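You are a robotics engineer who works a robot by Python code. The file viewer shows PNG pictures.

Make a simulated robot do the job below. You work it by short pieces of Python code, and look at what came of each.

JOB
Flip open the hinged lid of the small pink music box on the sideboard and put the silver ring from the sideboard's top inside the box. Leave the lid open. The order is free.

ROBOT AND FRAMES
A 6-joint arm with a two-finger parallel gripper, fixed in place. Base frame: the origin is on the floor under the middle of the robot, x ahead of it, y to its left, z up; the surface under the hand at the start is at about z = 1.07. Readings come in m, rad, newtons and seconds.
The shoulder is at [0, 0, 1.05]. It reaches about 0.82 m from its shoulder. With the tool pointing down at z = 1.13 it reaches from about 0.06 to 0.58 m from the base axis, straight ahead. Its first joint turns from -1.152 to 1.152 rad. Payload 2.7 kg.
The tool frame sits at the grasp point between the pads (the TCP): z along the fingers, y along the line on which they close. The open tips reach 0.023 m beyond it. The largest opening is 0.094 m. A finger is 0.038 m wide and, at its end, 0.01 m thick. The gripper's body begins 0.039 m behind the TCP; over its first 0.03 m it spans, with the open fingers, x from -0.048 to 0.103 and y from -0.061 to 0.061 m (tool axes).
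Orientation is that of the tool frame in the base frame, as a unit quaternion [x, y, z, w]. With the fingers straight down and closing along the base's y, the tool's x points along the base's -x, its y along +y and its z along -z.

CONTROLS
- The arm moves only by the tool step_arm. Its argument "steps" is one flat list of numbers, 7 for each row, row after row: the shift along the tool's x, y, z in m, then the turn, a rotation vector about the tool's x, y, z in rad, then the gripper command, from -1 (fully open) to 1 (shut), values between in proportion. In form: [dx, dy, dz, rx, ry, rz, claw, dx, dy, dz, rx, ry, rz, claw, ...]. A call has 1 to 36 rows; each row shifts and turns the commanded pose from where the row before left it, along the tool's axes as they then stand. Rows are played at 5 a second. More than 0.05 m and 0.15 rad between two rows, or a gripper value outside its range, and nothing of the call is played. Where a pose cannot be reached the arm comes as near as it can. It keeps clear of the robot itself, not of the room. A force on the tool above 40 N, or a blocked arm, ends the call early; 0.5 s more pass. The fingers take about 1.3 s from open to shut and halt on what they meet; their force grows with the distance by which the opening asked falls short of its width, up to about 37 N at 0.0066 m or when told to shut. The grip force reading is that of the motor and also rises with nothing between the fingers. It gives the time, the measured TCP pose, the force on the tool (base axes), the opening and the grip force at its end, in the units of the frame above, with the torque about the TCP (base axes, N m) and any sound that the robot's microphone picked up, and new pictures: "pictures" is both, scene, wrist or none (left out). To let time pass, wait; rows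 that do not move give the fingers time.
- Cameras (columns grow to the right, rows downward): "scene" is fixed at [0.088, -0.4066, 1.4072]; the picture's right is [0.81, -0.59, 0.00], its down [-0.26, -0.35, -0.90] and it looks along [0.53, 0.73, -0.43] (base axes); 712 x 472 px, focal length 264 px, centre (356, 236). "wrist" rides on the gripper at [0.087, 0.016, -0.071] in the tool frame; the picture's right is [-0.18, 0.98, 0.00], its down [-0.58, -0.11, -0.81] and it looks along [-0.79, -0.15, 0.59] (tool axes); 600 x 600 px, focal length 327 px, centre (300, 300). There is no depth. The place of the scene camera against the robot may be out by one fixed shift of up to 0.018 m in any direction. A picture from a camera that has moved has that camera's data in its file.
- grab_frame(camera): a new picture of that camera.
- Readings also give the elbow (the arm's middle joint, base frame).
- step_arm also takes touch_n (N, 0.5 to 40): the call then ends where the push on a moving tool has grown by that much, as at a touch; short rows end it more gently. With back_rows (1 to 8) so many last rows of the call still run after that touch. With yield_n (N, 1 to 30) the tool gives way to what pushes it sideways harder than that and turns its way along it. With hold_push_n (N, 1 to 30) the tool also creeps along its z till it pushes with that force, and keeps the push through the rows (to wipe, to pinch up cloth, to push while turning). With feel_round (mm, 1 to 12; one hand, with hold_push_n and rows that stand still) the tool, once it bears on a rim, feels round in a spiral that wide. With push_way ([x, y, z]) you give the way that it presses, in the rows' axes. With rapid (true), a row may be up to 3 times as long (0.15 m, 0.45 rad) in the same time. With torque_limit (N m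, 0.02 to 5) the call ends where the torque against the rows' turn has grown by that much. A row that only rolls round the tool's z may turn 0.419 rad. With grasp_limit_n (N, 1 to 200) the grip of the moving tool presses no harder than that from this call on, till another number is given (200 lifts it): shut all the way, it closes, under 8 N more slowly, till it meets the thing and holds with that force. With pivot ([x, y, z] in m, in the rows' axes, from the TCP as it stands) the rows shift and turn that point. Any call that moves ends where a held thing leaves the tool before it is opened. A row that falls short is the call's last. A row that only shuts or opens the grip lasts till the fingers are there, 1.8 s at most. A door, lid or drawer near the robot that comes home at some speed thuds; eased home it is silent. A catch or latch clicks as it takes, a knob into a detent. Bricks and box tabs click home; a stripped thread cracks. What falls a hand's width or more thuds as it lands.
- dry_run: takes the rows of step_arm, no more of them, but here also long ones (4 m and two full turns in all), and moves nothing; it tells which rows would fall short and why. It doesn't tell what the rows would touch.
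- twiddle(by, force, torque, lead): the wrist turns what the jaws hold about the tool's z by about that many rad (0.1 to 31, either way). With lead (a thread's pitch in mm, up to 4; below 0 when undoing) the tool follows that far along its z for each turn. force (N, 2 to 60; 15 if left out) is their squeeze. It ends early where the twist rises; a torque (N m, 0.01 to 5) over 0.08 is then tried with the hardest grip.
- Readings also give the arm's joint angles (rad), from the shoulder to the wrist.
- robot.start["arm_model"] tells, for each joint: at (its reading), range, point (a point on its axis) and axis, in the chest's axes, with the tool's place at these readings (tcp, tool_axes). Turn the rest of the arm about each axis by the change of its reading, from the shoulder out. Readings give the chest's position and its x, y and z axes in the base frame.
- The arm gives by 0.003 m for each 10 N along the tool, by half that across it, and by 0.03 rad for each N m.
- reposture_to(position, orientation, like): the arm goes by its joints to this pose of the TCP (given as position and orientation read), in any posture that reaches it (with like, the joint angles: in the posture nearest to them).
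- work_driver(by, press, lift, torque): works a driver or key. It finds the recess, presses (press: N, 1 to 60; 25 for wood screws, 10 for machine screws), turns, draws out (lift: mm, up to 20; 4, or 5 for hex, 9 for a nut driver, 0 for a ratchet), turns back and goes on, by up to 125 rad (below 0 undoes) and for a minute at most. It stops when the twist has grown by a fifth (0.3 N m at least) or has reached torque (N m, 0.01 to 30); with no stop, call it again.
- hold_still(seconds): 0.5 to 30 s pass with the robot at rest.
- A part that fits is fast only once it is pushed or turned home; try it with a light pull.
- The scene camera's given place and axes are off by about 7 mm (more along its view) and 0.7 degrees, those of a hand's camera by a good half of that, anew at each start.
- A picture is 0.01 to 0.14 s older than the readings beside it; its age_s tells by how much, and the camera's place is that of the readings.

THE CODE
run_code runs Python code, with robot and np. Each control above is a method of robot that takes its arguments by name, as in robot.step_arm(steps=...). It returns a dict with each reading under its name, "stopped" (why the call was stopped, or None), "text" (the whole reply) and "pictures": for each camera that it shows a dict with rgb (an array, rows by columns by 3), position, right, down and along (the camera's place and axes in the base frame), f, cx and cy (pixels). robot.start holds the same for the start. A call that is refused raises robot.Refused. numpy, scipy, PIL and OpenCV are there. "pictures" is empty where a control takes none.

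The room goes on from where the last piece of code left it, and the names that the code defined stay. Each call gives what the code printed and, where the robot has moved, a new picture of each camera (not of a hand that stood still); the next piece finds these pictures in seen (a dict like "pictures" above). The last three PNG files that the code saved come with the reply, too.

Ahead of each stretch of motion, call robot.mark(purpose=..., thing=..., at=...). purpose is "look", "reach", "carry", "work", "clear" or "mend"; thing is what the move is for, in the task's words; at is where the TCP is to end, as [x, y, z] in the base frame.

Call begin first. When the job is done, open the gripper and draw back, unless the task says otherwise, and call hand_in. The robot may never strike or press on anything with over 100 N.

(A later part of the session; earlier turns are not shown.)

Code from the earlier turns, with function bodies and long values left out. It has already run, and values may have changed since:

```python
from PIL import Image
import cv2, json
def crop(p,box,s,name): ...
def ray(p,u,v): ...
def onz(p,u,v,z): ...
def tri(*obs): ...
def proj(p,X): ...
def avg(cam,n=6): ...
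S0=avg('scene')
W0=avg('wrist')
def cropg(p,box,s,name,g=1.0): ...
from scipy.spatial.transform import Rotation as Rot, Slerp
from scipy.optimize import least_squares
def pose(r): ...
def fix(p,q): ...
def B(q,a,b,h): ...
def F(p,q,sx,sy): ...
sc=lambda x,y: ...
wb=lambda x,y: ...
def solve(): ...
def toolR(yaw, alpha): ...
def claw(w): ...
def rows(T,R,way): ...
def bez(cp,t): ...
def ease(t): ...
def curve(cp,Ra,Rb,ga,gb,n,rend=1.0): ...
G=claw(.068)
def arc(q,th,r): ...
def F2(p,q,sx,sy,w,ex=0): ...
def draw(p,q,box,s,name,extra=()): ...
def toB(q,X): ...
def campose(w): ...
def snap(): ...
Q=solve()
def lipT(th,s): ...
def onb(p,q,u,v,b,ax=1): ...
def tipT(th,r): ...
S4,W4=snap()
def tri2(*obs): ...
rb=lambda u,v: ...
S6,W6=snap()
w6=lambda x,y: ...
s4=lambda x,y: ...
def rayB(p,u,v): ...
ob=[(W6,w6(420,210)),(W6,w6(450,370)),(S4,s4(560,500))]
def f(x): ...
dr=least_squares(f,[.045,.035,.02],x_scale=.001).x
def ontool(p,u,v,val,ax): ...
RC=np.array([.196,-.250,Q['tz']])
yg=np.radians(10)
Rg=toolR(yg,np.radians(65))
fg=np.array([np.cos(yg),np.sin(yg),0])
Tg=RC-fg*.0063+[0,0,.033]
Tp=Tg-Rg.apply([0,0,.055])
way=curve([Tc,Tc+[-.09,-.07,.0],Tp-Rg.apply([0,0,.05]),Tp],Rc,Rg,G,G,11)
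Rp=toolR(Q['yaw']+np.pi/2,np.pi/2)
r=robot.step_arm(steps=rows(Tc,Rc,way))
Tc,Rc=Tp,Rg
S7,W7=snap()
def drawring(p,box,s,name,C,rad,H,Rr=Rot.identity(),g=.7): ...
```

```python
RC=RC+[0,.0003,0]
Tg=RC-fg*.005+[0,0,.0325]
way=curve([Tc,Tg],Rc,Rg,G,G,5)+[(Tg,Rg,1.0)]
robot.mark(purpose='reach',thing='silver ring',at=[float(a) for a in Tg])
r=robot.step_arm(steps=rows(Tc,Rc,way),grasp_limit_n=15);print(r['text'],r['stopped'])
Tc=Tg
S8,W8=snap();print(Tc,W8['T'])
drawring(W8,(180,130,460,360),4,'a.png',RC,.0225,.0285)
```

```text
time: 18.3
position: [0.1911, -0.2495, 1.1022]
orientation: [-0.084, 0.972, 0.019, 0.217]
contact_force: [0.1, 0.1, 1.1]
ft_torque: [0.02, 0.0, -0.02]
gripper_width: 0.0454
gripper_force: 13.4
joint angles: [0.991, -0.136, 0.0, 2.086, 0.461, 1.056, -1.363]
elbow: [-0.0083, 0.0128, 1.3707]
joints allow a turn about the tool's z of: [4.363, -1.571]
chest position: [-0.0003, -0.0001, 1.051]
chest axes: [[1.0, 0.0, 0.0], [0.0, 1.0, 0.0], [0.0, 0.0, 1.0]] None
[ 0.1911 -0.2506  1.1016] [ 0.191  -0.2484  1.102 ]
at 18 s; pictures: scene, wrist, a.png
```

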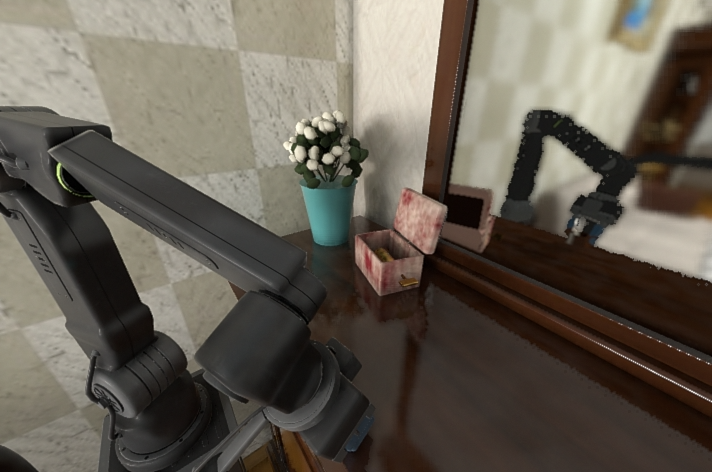

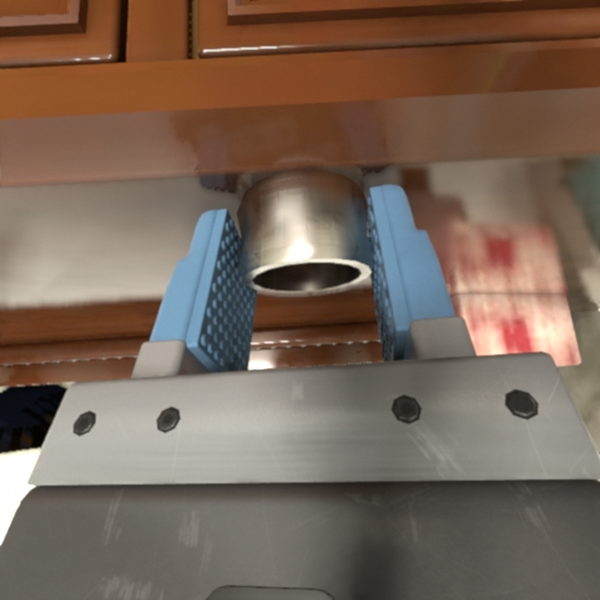

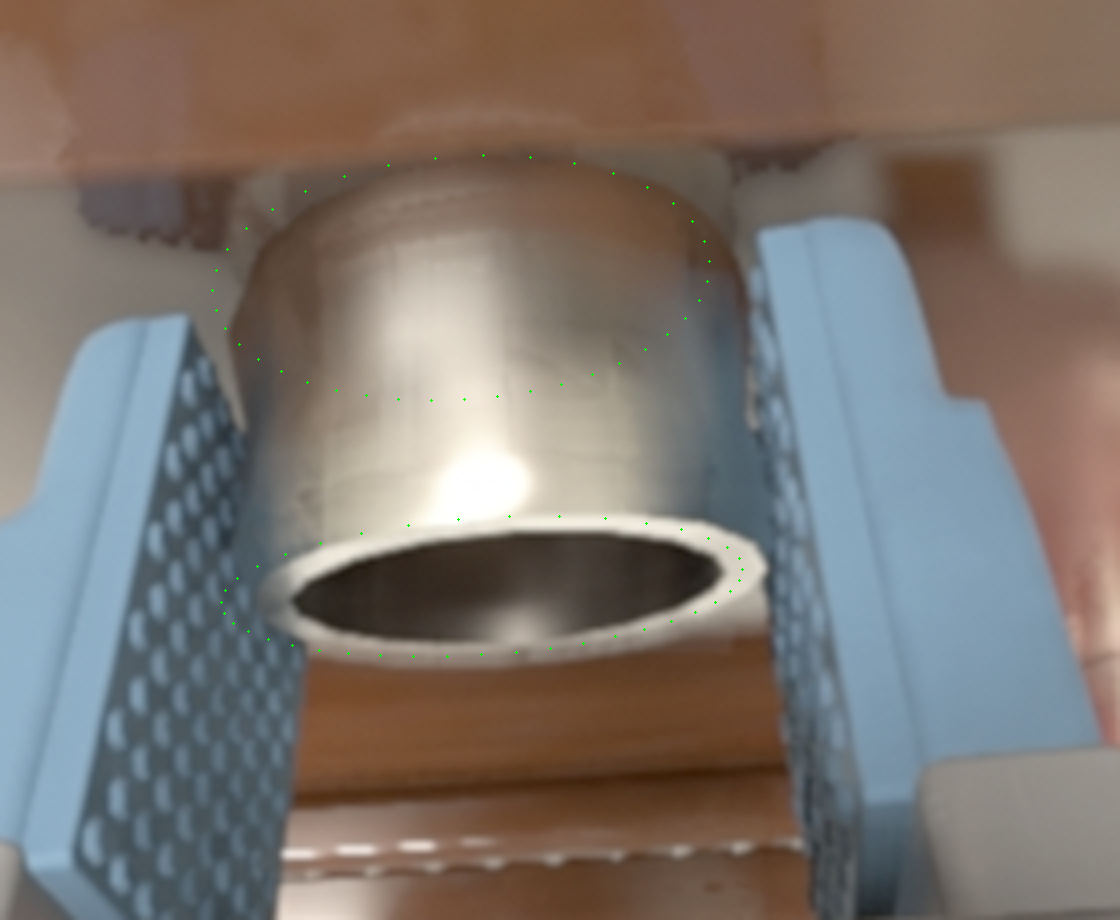

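```python
ringT=W8['R'].inv().apply(RC+[0,0,.01425]-W8['T']);ringT[1]=0;ringR=W8['R'].inv();print(ringT)
Ta=B(Q,.046,.1095,.132)
way=curve([Tc,Tc+[.015,.01,.13],B(Q,.005,.09,.205),Ta],Rc,Rp,1,1,15,rend=.92)
rw=np.array(rows(Tc,Rc,way)).reshape(-1,7);print(np.linalg.norm(rw[:,:3],axis=1).max(),np.linalg.norm(rw[:,3:6],axis=1).max())
for w in way[8:]:print(toB(Q,w[0]),max(toB(Q,w[0]+w[1].apply([x,y,z]))[0] for x in(-.03,.03) for y in(-.052,.052) for z in(-.039,-.09)))
d=robot.dry_run(steps=rows(Tc,Rc,way))['text'];print(d)
if d.startswith('every row'):
    robot.mark(purpose='carry',thing='silver ring',at=[float(a) for a in Ta])
    r=robot.step_arm(steps=rows(Tc,Rc,way));print(r['text'],r['stopped'])
    Tc,Rc=Ta,Rp
    S9,W9=snap();print(toB(Q,Tc),toB(Q,W9['T']),(Rc.inv()*W9['R']).as_rotvec())
    draw(S9,Q,(320,160,470,300),7,'b.png')
    Rr=W9['R']*ringR
    drawring(W9,(130,0,490,360),3,'a.png',W9['T']+W9['R'].apply(ringT)-Rr.apply([0,0,.01425]),.0225,.0285,Rr)
```

```text
[0.0036 0.     0.0189]
0.04296414165462089 0.12849925442226393
[-0.0359 -0.0047  0.1659] 0.019208366697965194
[-0.0155  0.0295  0.1675] 0.03939457921228211
[0.0039 0.0599 0.1647] 0.05788007283763247
[0.0211 0.0842 0.1575] 0.07407606900403955
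[0.0348 0.1005 0.1469] 0.08700109102240658
[0.0433 0.1079 0.1365] 0.09526793112026273
[0.046  0.1095 0.132 ] 0.09800000000000005
every row is in reach
time: 21.8
position: [0.4606, -0.0038, 1.2025]
orientation: [-0.601, 0.8, -0.001, 0.001]
contact_force: [0.4, 0.4, -0.2]
ft_torque: [-0.01, 0.01, 0.02]
gripper_width: 0.0453
gripper_force: 13.0
joint angles: [-0.098, 0.36, 0.0, 1.194, 0.0, 1.588, -1.192]
elbow: [0.138, 0.0141, 1.3392]
joints allow a turn about the tool's z of: [4.189, -1.745]
chest position: [-0.0003, -0.0001, 1.051]
chest axes: [[1.0, 0.0, 0.0], [0.0, 1.0, 0.0], [0.0, 0.0, 1.0]] None
[0.046  0.1095 0.132 ] [0.0446 0.1098 0.1322] [0.0006 0.0003 0.0007]
at 22 s; pictures: scene, wrist, b.png, a.png
```

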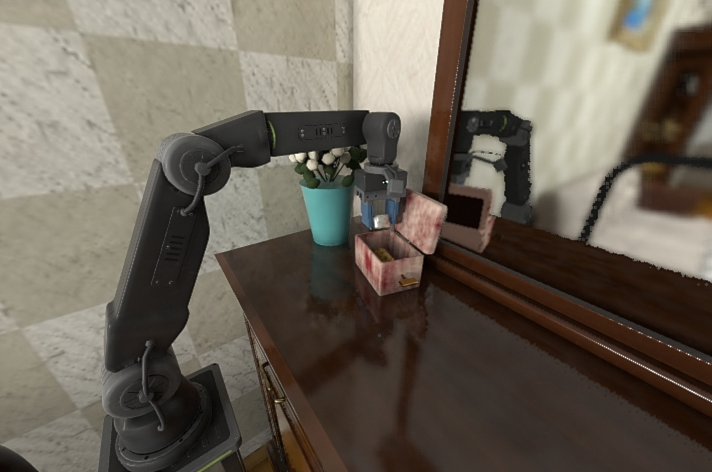

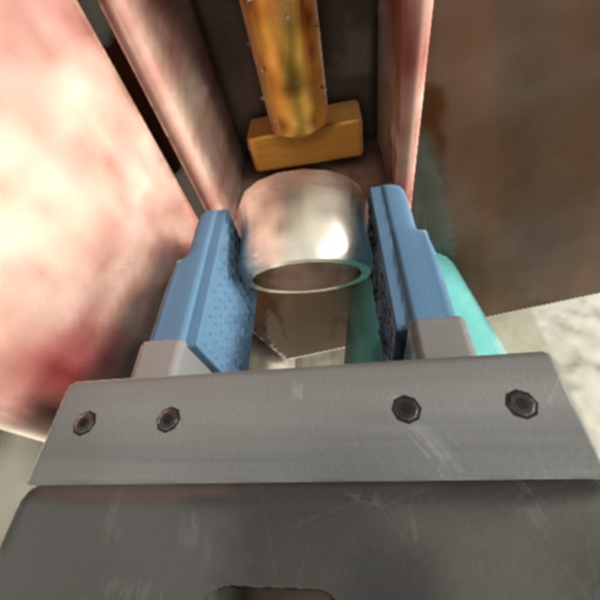

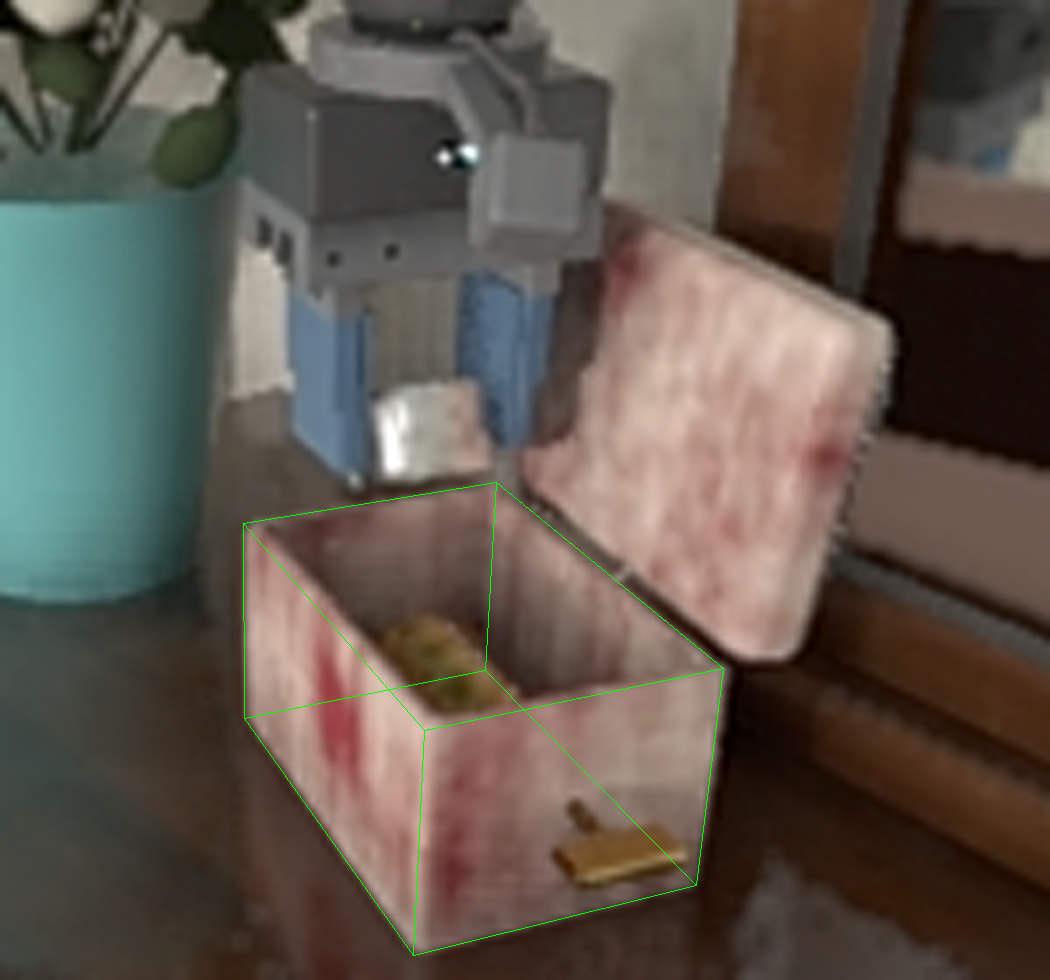

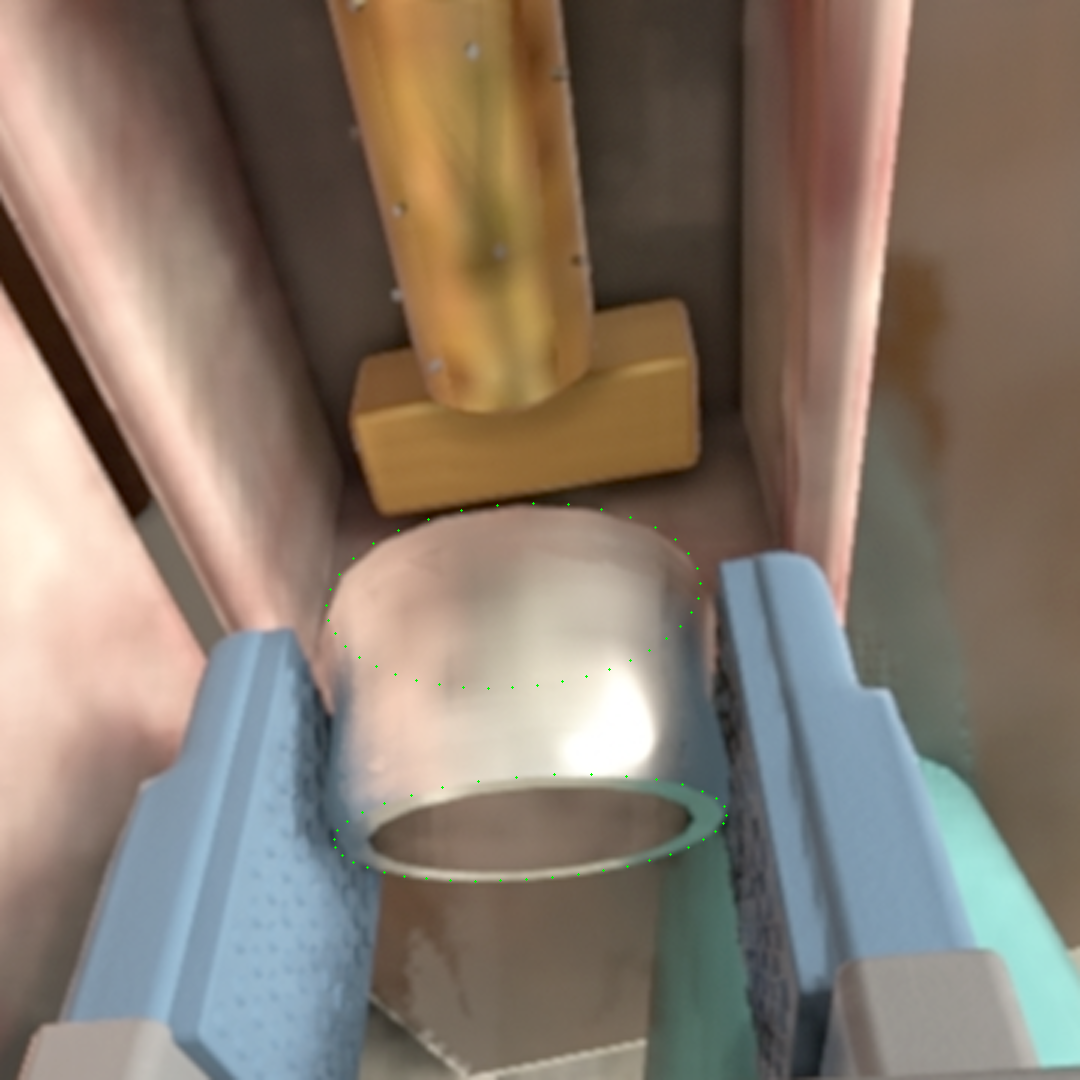

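```python
w9=lambda x,y:(130+x/3,y/3)
print('front outer',[onb(W9,Q,*w9(*uv),Q['H']-.003,2) for uv in[(912,10),(848,600)]])
print('back outer',[onb(W9,Q,*w9(*uv),Q['H']-.002,2) for uv in[(2,205),(220,630)]])
print('drum sides',[onb(W9,Q,*w9(*uv),.038,2) for uv in[(330,5),(560,5),(418,370),(593,330)]])
print('drum end',onb(W9,Q,*w9(505,411),.052,2))
print('bar',[toB(Q,tri((fix(W9,Q),*w9(*a)),(fix(W6,Q),*w6(*b)))[0]) for a,b in[((350,418),(643,366)),((382,518),(732,352))]],onb(W9,Q,*w9(700,466),.023,2))
print('floor corners',[onb(W9,Q,*w9(*uv),.005,2) for uv in[(343,482),(741,412)]])
```

```text
front outer [array([-0.0023,  0.058 ,  0.0723]), array([-0.0026,  0.1282,  0.0723])]
back outer [array([0.0949, 0.0568, 0.0733]), array([0.0953, 0.116 , 0.0733])]
drum sides [array([0.0599, 0.0535, 0.038 ]), array([0.0318, 0.0586, 0.038 ]), array([0.0605, 0.0984, 0.038 ]), array([0.0321, 0.0973, 0.038 ])]
drum end [0.0464 0.1002 0.052 ]
bar [array([0.0776, 0.1112, 0.026 ]), array([0.0774, 0.1309, 0.0268])] [0.0151 0.1319 0.023 ]
floor corners [array([0.0884, 0.1331, 0.005 ]), array([0.0052, 0.1326, 0.005 ])]
at 22 s; pictures: none, as the robot has not moved
```

```python
way=[(B(Q,a,b,h),Rc,1) for a,b,h in[(.0464,.1085,.124),(.0468,.1075,.114),(.047,.107,.104),(.047,.107,.095),(.047,.107,.088),(.047,.107,.084),(.047,.107,.081),(.047,.107,.0785),(.047,.107,.0765),(.047,.107,.0745),(.047,.107,.0725),(.047,.107,.0705),(.047,.107,.0685),(.047,.107,.0665),(.047,.107,.0645)]]
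robot.mark(purpose='carry',thing='silver ring',at=[float(a) for a in B(Q,.047,.107,.076)])
r=robot.step_arm(steps=rows(Tc,Rc,way),touch_n=2.5);print(r['text'],r['stopped'])
S10,W10=snap();print(toB(Q,W10['T']),(Rc.inv()*W10['R']).as_rotvec())
draw(S10,Q,(320,160,470,300),7,'b.png')
Rr=W10['R']*ringR
drawring(W10,(130,20,490,380),3,'a.png',W10['T']+W10['R'].apply(ringT)-Rr.apply([0,0,.01425]),.0225,.0285,Rr)
```

```text
time: 25.5
position: [0.4626, -0.0058, 1.1436]
orientation: [-0.6, 0.8, -0.001, 0.0]
contact_force: [0.1, -0.1, 1.6]
ft_torque: [-0.05, -0.03, 0.0]
gripper_width: 0.0453
gripper_force: 13.3
joint angles: [-0.091, 0.361, 0.0, 1.37, 0.0, 1.41, -1.199]
elbow: [0.1372, 0.0144, 1.3381]
joints allow a turn about the tool's z of: [4.189, -1.745]
chest position: [-0.0003, -0.0001, 1.051]
chest axes: [[1.0, 0.0, 0.0], [0.0, 1.0, 0.0], [0.0, 0.0, 1.0]]
stopped in row 12: the force on the tool changed by as much as was asked; the commanded pose now lies on the row's line, as far along as the tool got stopped in row 12: the force on the tool changed by as much as was asked; the commanded pose now lies on the row's line, as far along as the tool got
[0.0462 0.1074 0.0745] [-0.0015  0.0013  0.    ]
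at 25 s; pictures: scene, wrist, b.png, a.png
```

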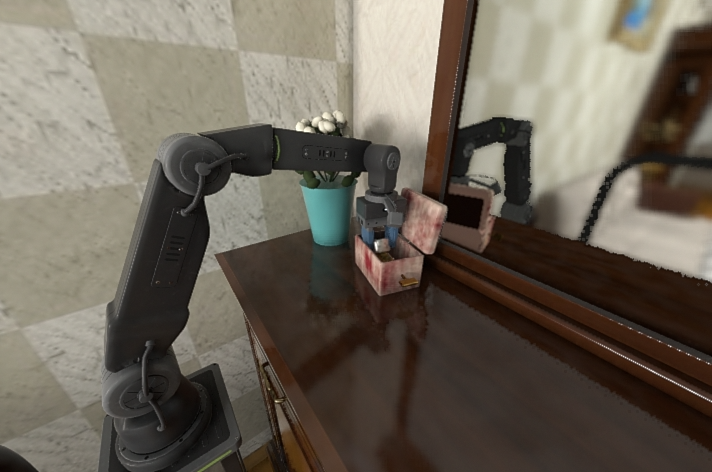

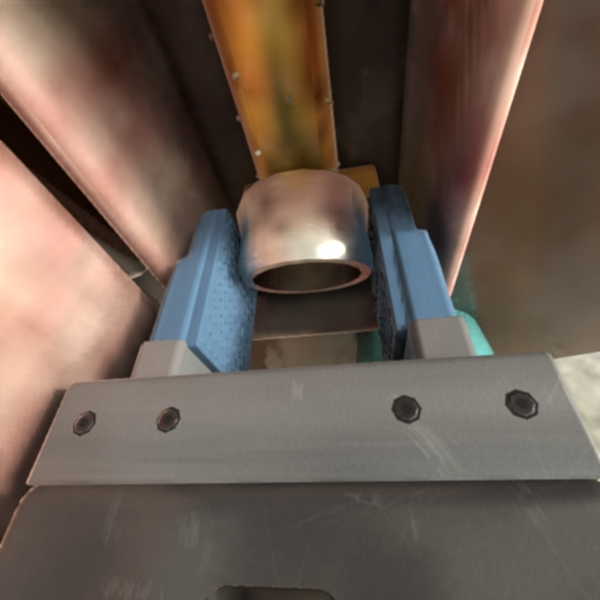

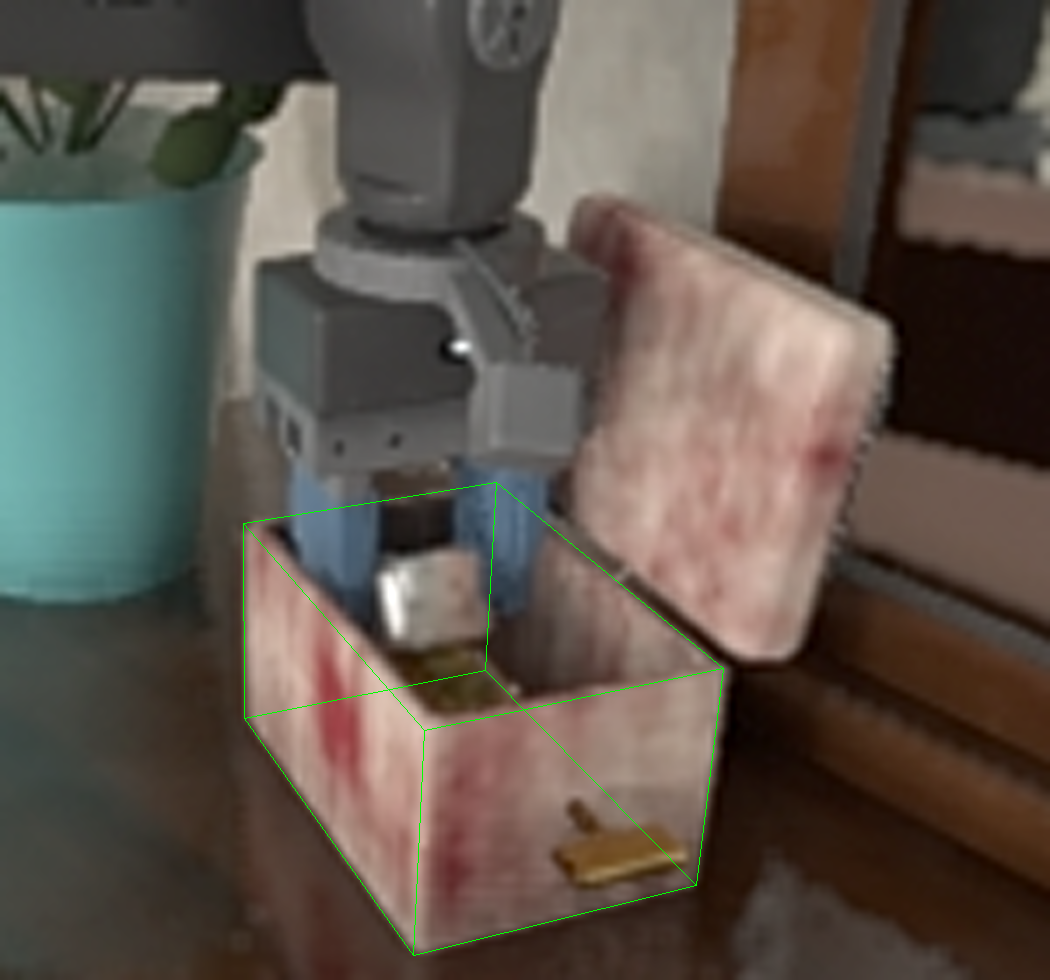

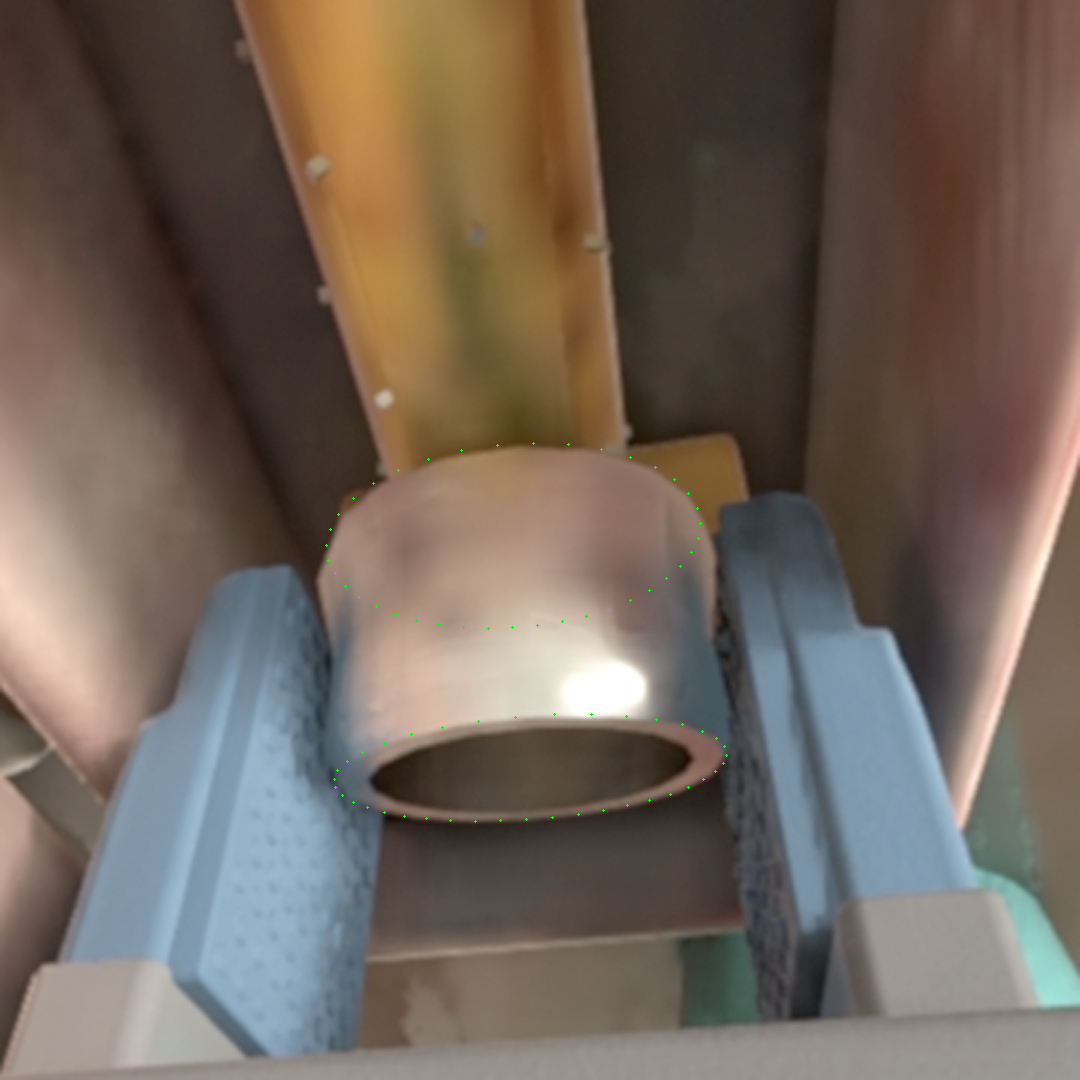

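```python
GO=claw(.0505)
Tc=B(Q,.047,.107,.0742)
robot.mark(purpose='clear',thing='silver ring',at=[float(a) for a in Tc])
r=robot.step_arm(steps=[0,0,0,0,0,0,GO]);print(r['text'],r['stopped'])
S11,W11=snap();print(toB(Q,W11['T']))
draw(S11,Q,(320,160,470,300),7,'b.png')
cropg(W11,(130,20,490,380),3,'a.png',.7);
```

```text
time: 26.2
position: [0.4604, -0.008, 1.1447]
orientation: [-0.6, 0.8, -0.001, 0.0]
contact_force: [0.4, -1.2, -0.1]
mean force: [0.21, 0.09, 0.35]
ft_torque: [0.0, -0.02, 0.01]
gripper_width: 0.05
gripper_force: 0.0
joint angles: [-0.093, 0.358, 0.0, 1.374, 0.0, 1.408, -1.197]
elbow: [0.1357, 0.0122, 1.3404]
joints allow a turn about the tool's z of: [4.189, -1.745]
chest position: [-0.0003, -0.0001, 1.051]
chest axes: [[1.0, 0.0, 0.0], [0.0, 1.0, 0.0], [0.0, 0.0, 1.0]] None
[0.0463 0.1073 0.0749]
at 26 s; pictures: scene, wrist, b.png, a.png
```

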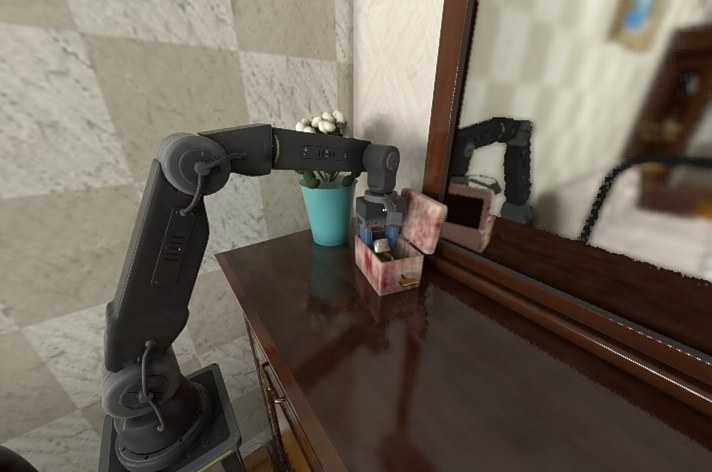

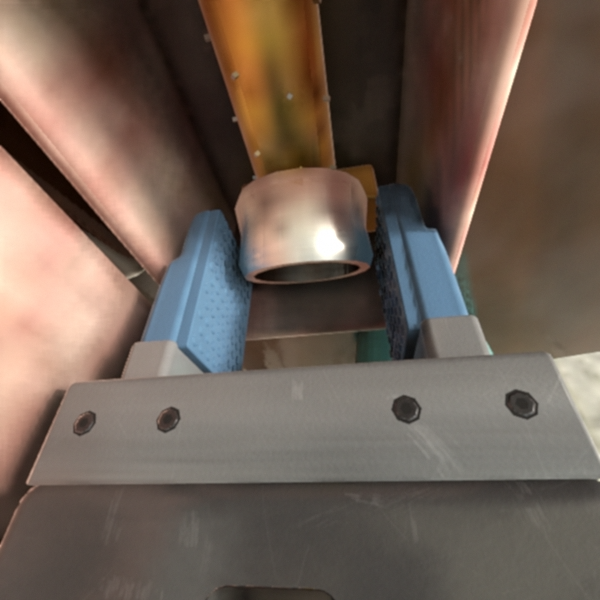

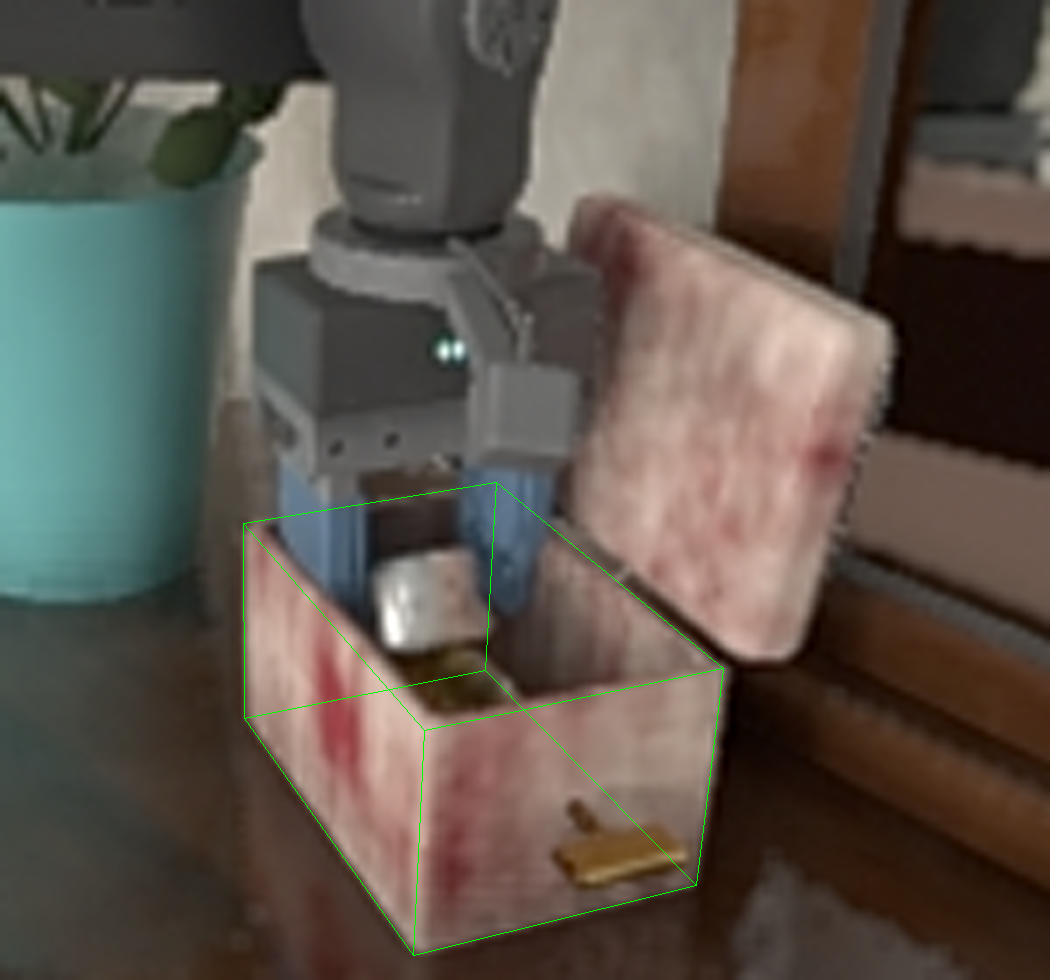

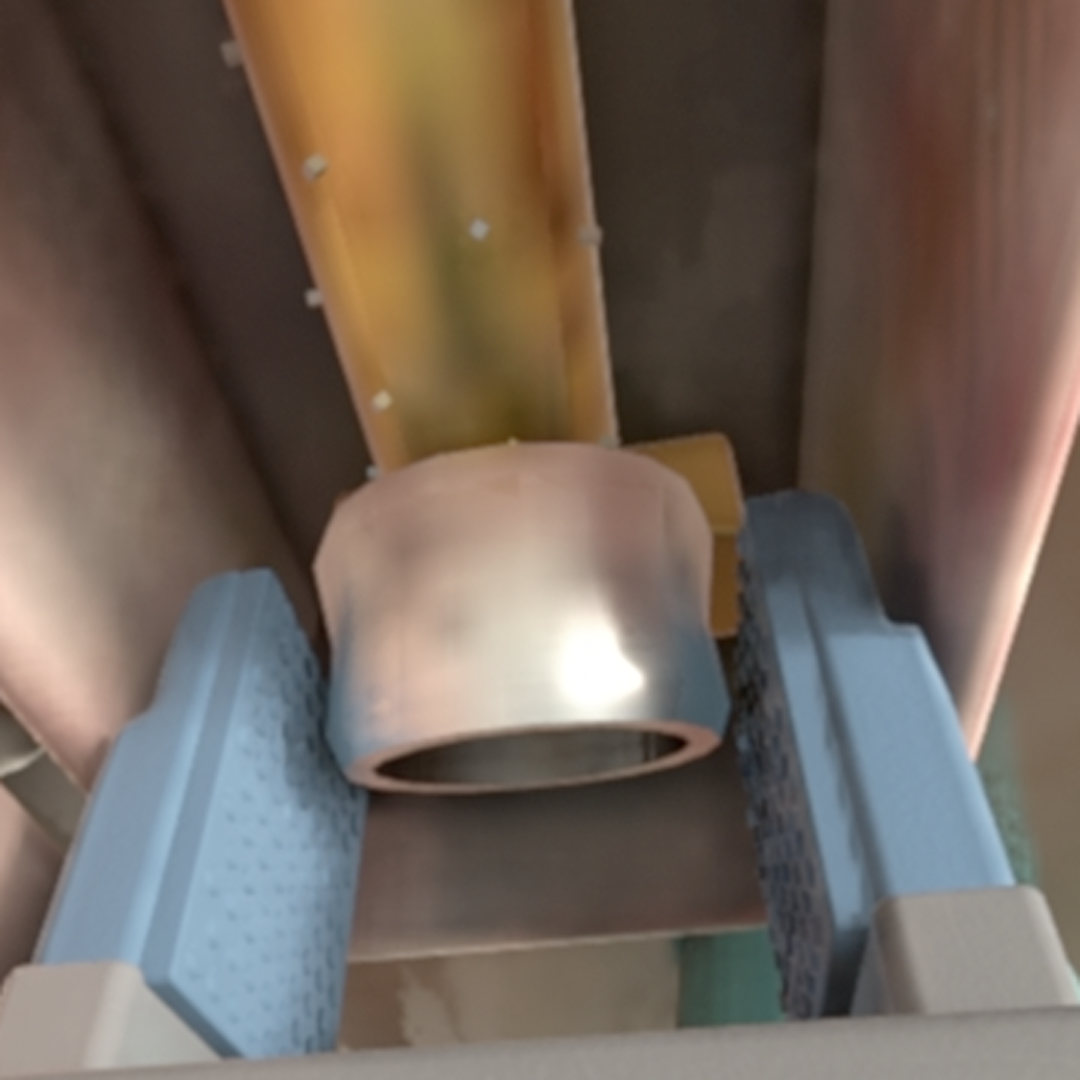

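```python
r=robot.hold_still(seconds=1.0);print(r['text'])
S12,W12=snap()
cropg(W12,(130,20,490,380),3,'a.png',.7)
ims=[cropg(s,(392,268,424,294),12,'c.png',.7) for s in(S0,S10,S12)]
Image.fromarray(np.hstack(ims)).save('c.png')
ims=[cropg(w,(210,20,410,310),3,'b.png',.7) for w in(W10,W11,W12)]
Image.fromarray(np.hstack(ims)).save('b.png')
```

```text
time: 27.2
position: [0.4604, -0.008, 1.1447]
orientation: [-0.6, 0.8, -0.001, 0.0]
contact_force: [0.2, -0.3, 0.4]
mean force: [-0.22, -0.15, -0.09]
ft_torque: [-0.02, -0.01, 0.01]
gripper_width: 0.05
gripper_force: 0.1
joint angles: [-0.091, 0.358, 0.0, 1.374, 0.0, 1.408, -1.197]
elbow: [0.1357, 0.0122, 1.3404]
chest position: [-0.0003, -0.0001, 1.051]
chest axes: [[1.0, 0.0, 0.0], [0.0, 1.0, 0.0], [0.0, 0.0, 1.0]]
at 27 s; pictures: scene, wrist, a.png, c.png, b.png
```

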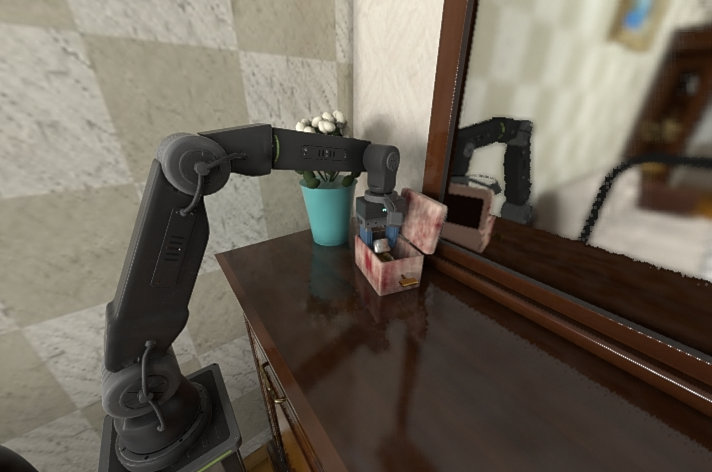

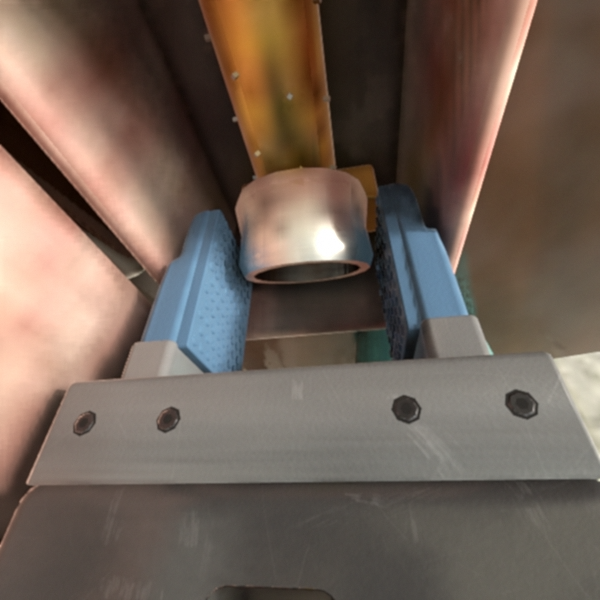

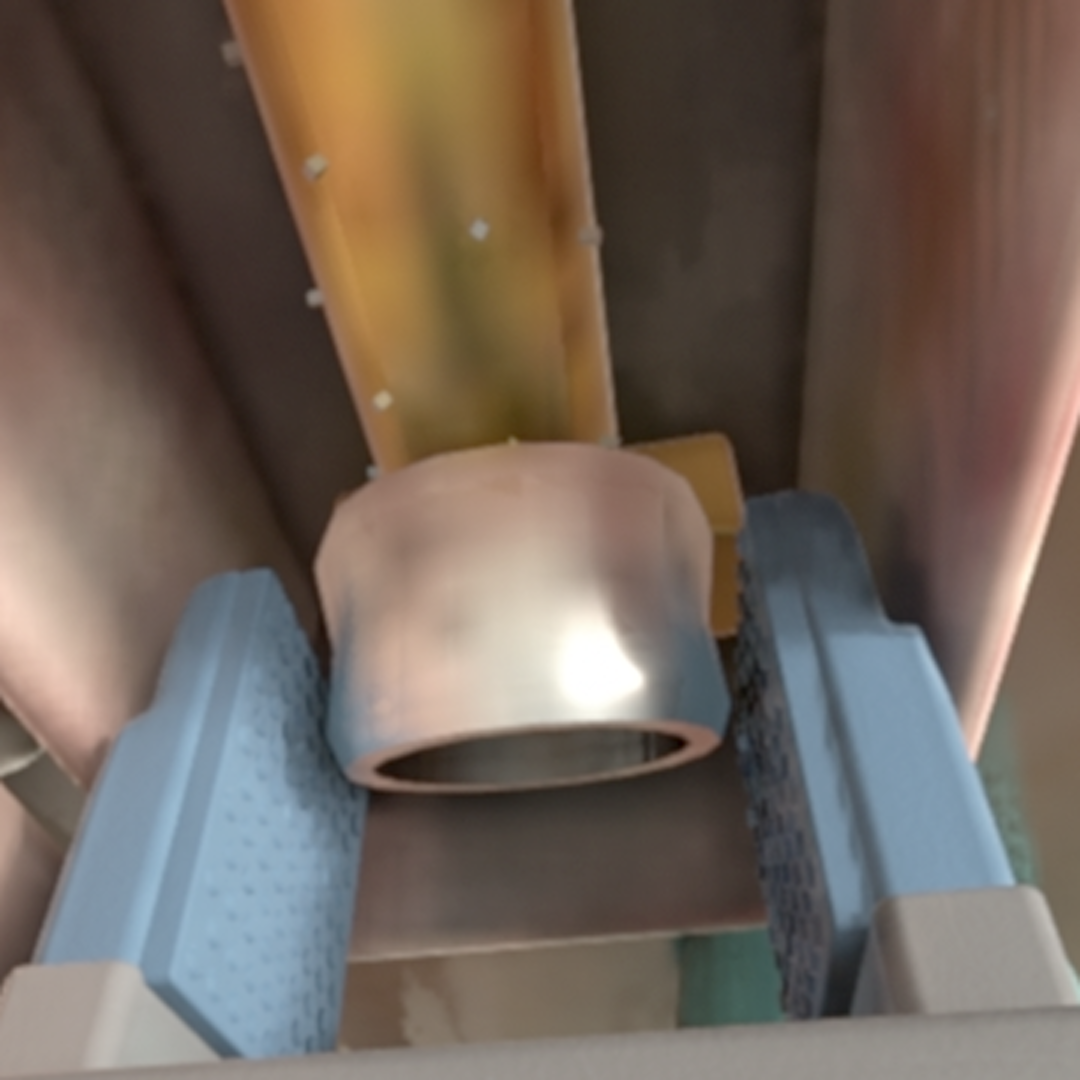

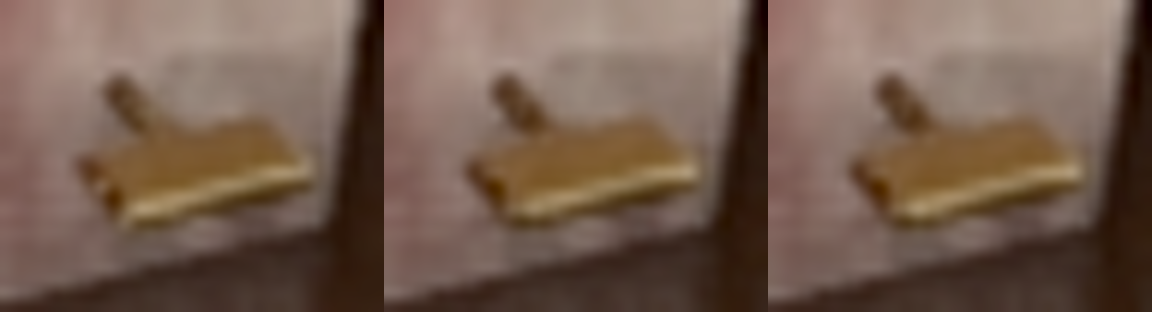

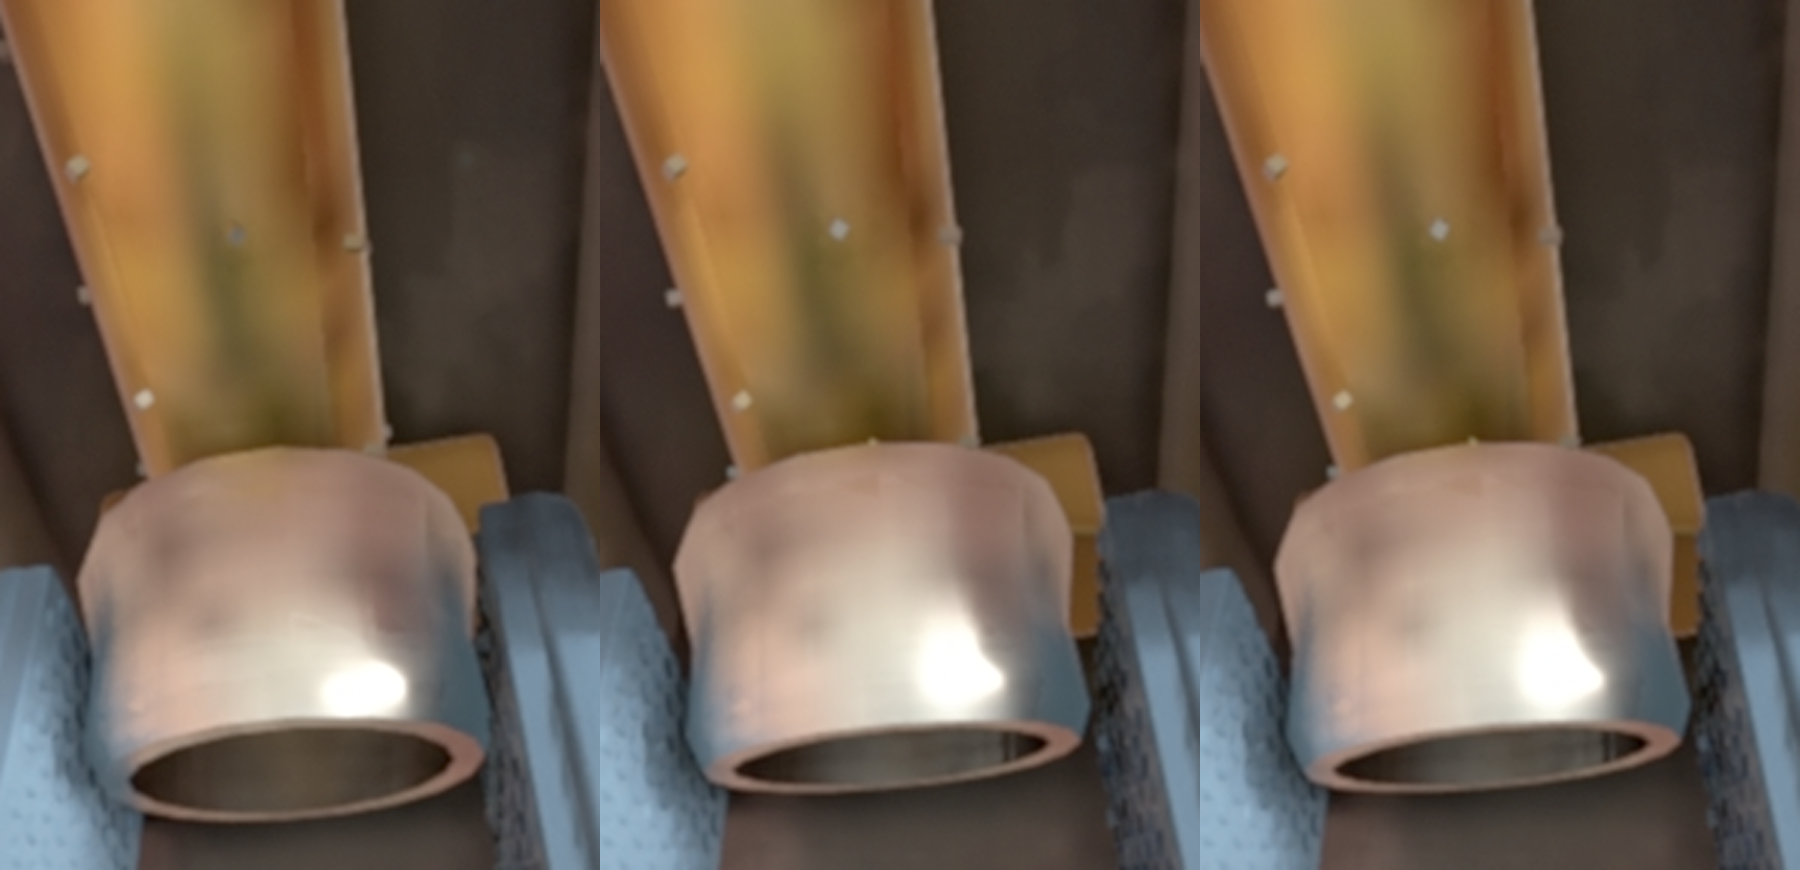

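```python
Te=B(Q,-.06,.075,.235)
Tu=B(Q,.047,.107,.115)
way=[(B(Q,.047,.107,h),Rc,GO) for h in(.078,.086,.098,.115)]
cp=[Tu,Tu+[0,0,.07],Te]
for t,w in[(.15,.0505),(.32,.0505),(.5,.06),(.68,.072),(.84,.084),(.95,.094),(1,.094)]:
    way.append((bez(cp,t),Rc,claw(w)))
d=robot.dry_run(steps=rows(Tc,Rc,way))['text'];print(d)
robot.mark(purpose='clear',thing='silver ring',at=[float(a) for a in Te])
r=robot.step_arm(steps=rows(Tc,Rc,way));print(r['text'],r['stopped'])
Tc=Te
S13,W13=snap()
draw(S13,Q,(320,170,470,300),8,'b.png')
draw(W13,Q,(20,0,320,240),4,'a.png')
```

```text
every row is in reach
time: 29.8
position: [0.3499, -0.0077, 1.3044]
orientation: [-0.6, 0.8, -0.002, 0.001]
contact_force: [-0.7, -0.3, -0.7]
ft_torque: [-0.04, 0.02, 0.0]
gripper_width: 0.094
gripper_force: 0.0
joint angles: [-0.117, 0.047, 0.0, 1.267, -0.002, 1.822, -1.173]
elbow: [0.0432, 0.0026, 1.368]
joints allow a turn about the tool's z of: [4.189, -1.745]
chest position: [-0.0003, -0.0001, 1.051]
chest axes: [[1.0, 0.0, 0.0], [0.0, 1.0, 0.0], [0.0, 0.0, 1.0]] None
at 30 s; pictures: scene, wrist, b.png, a.png
```

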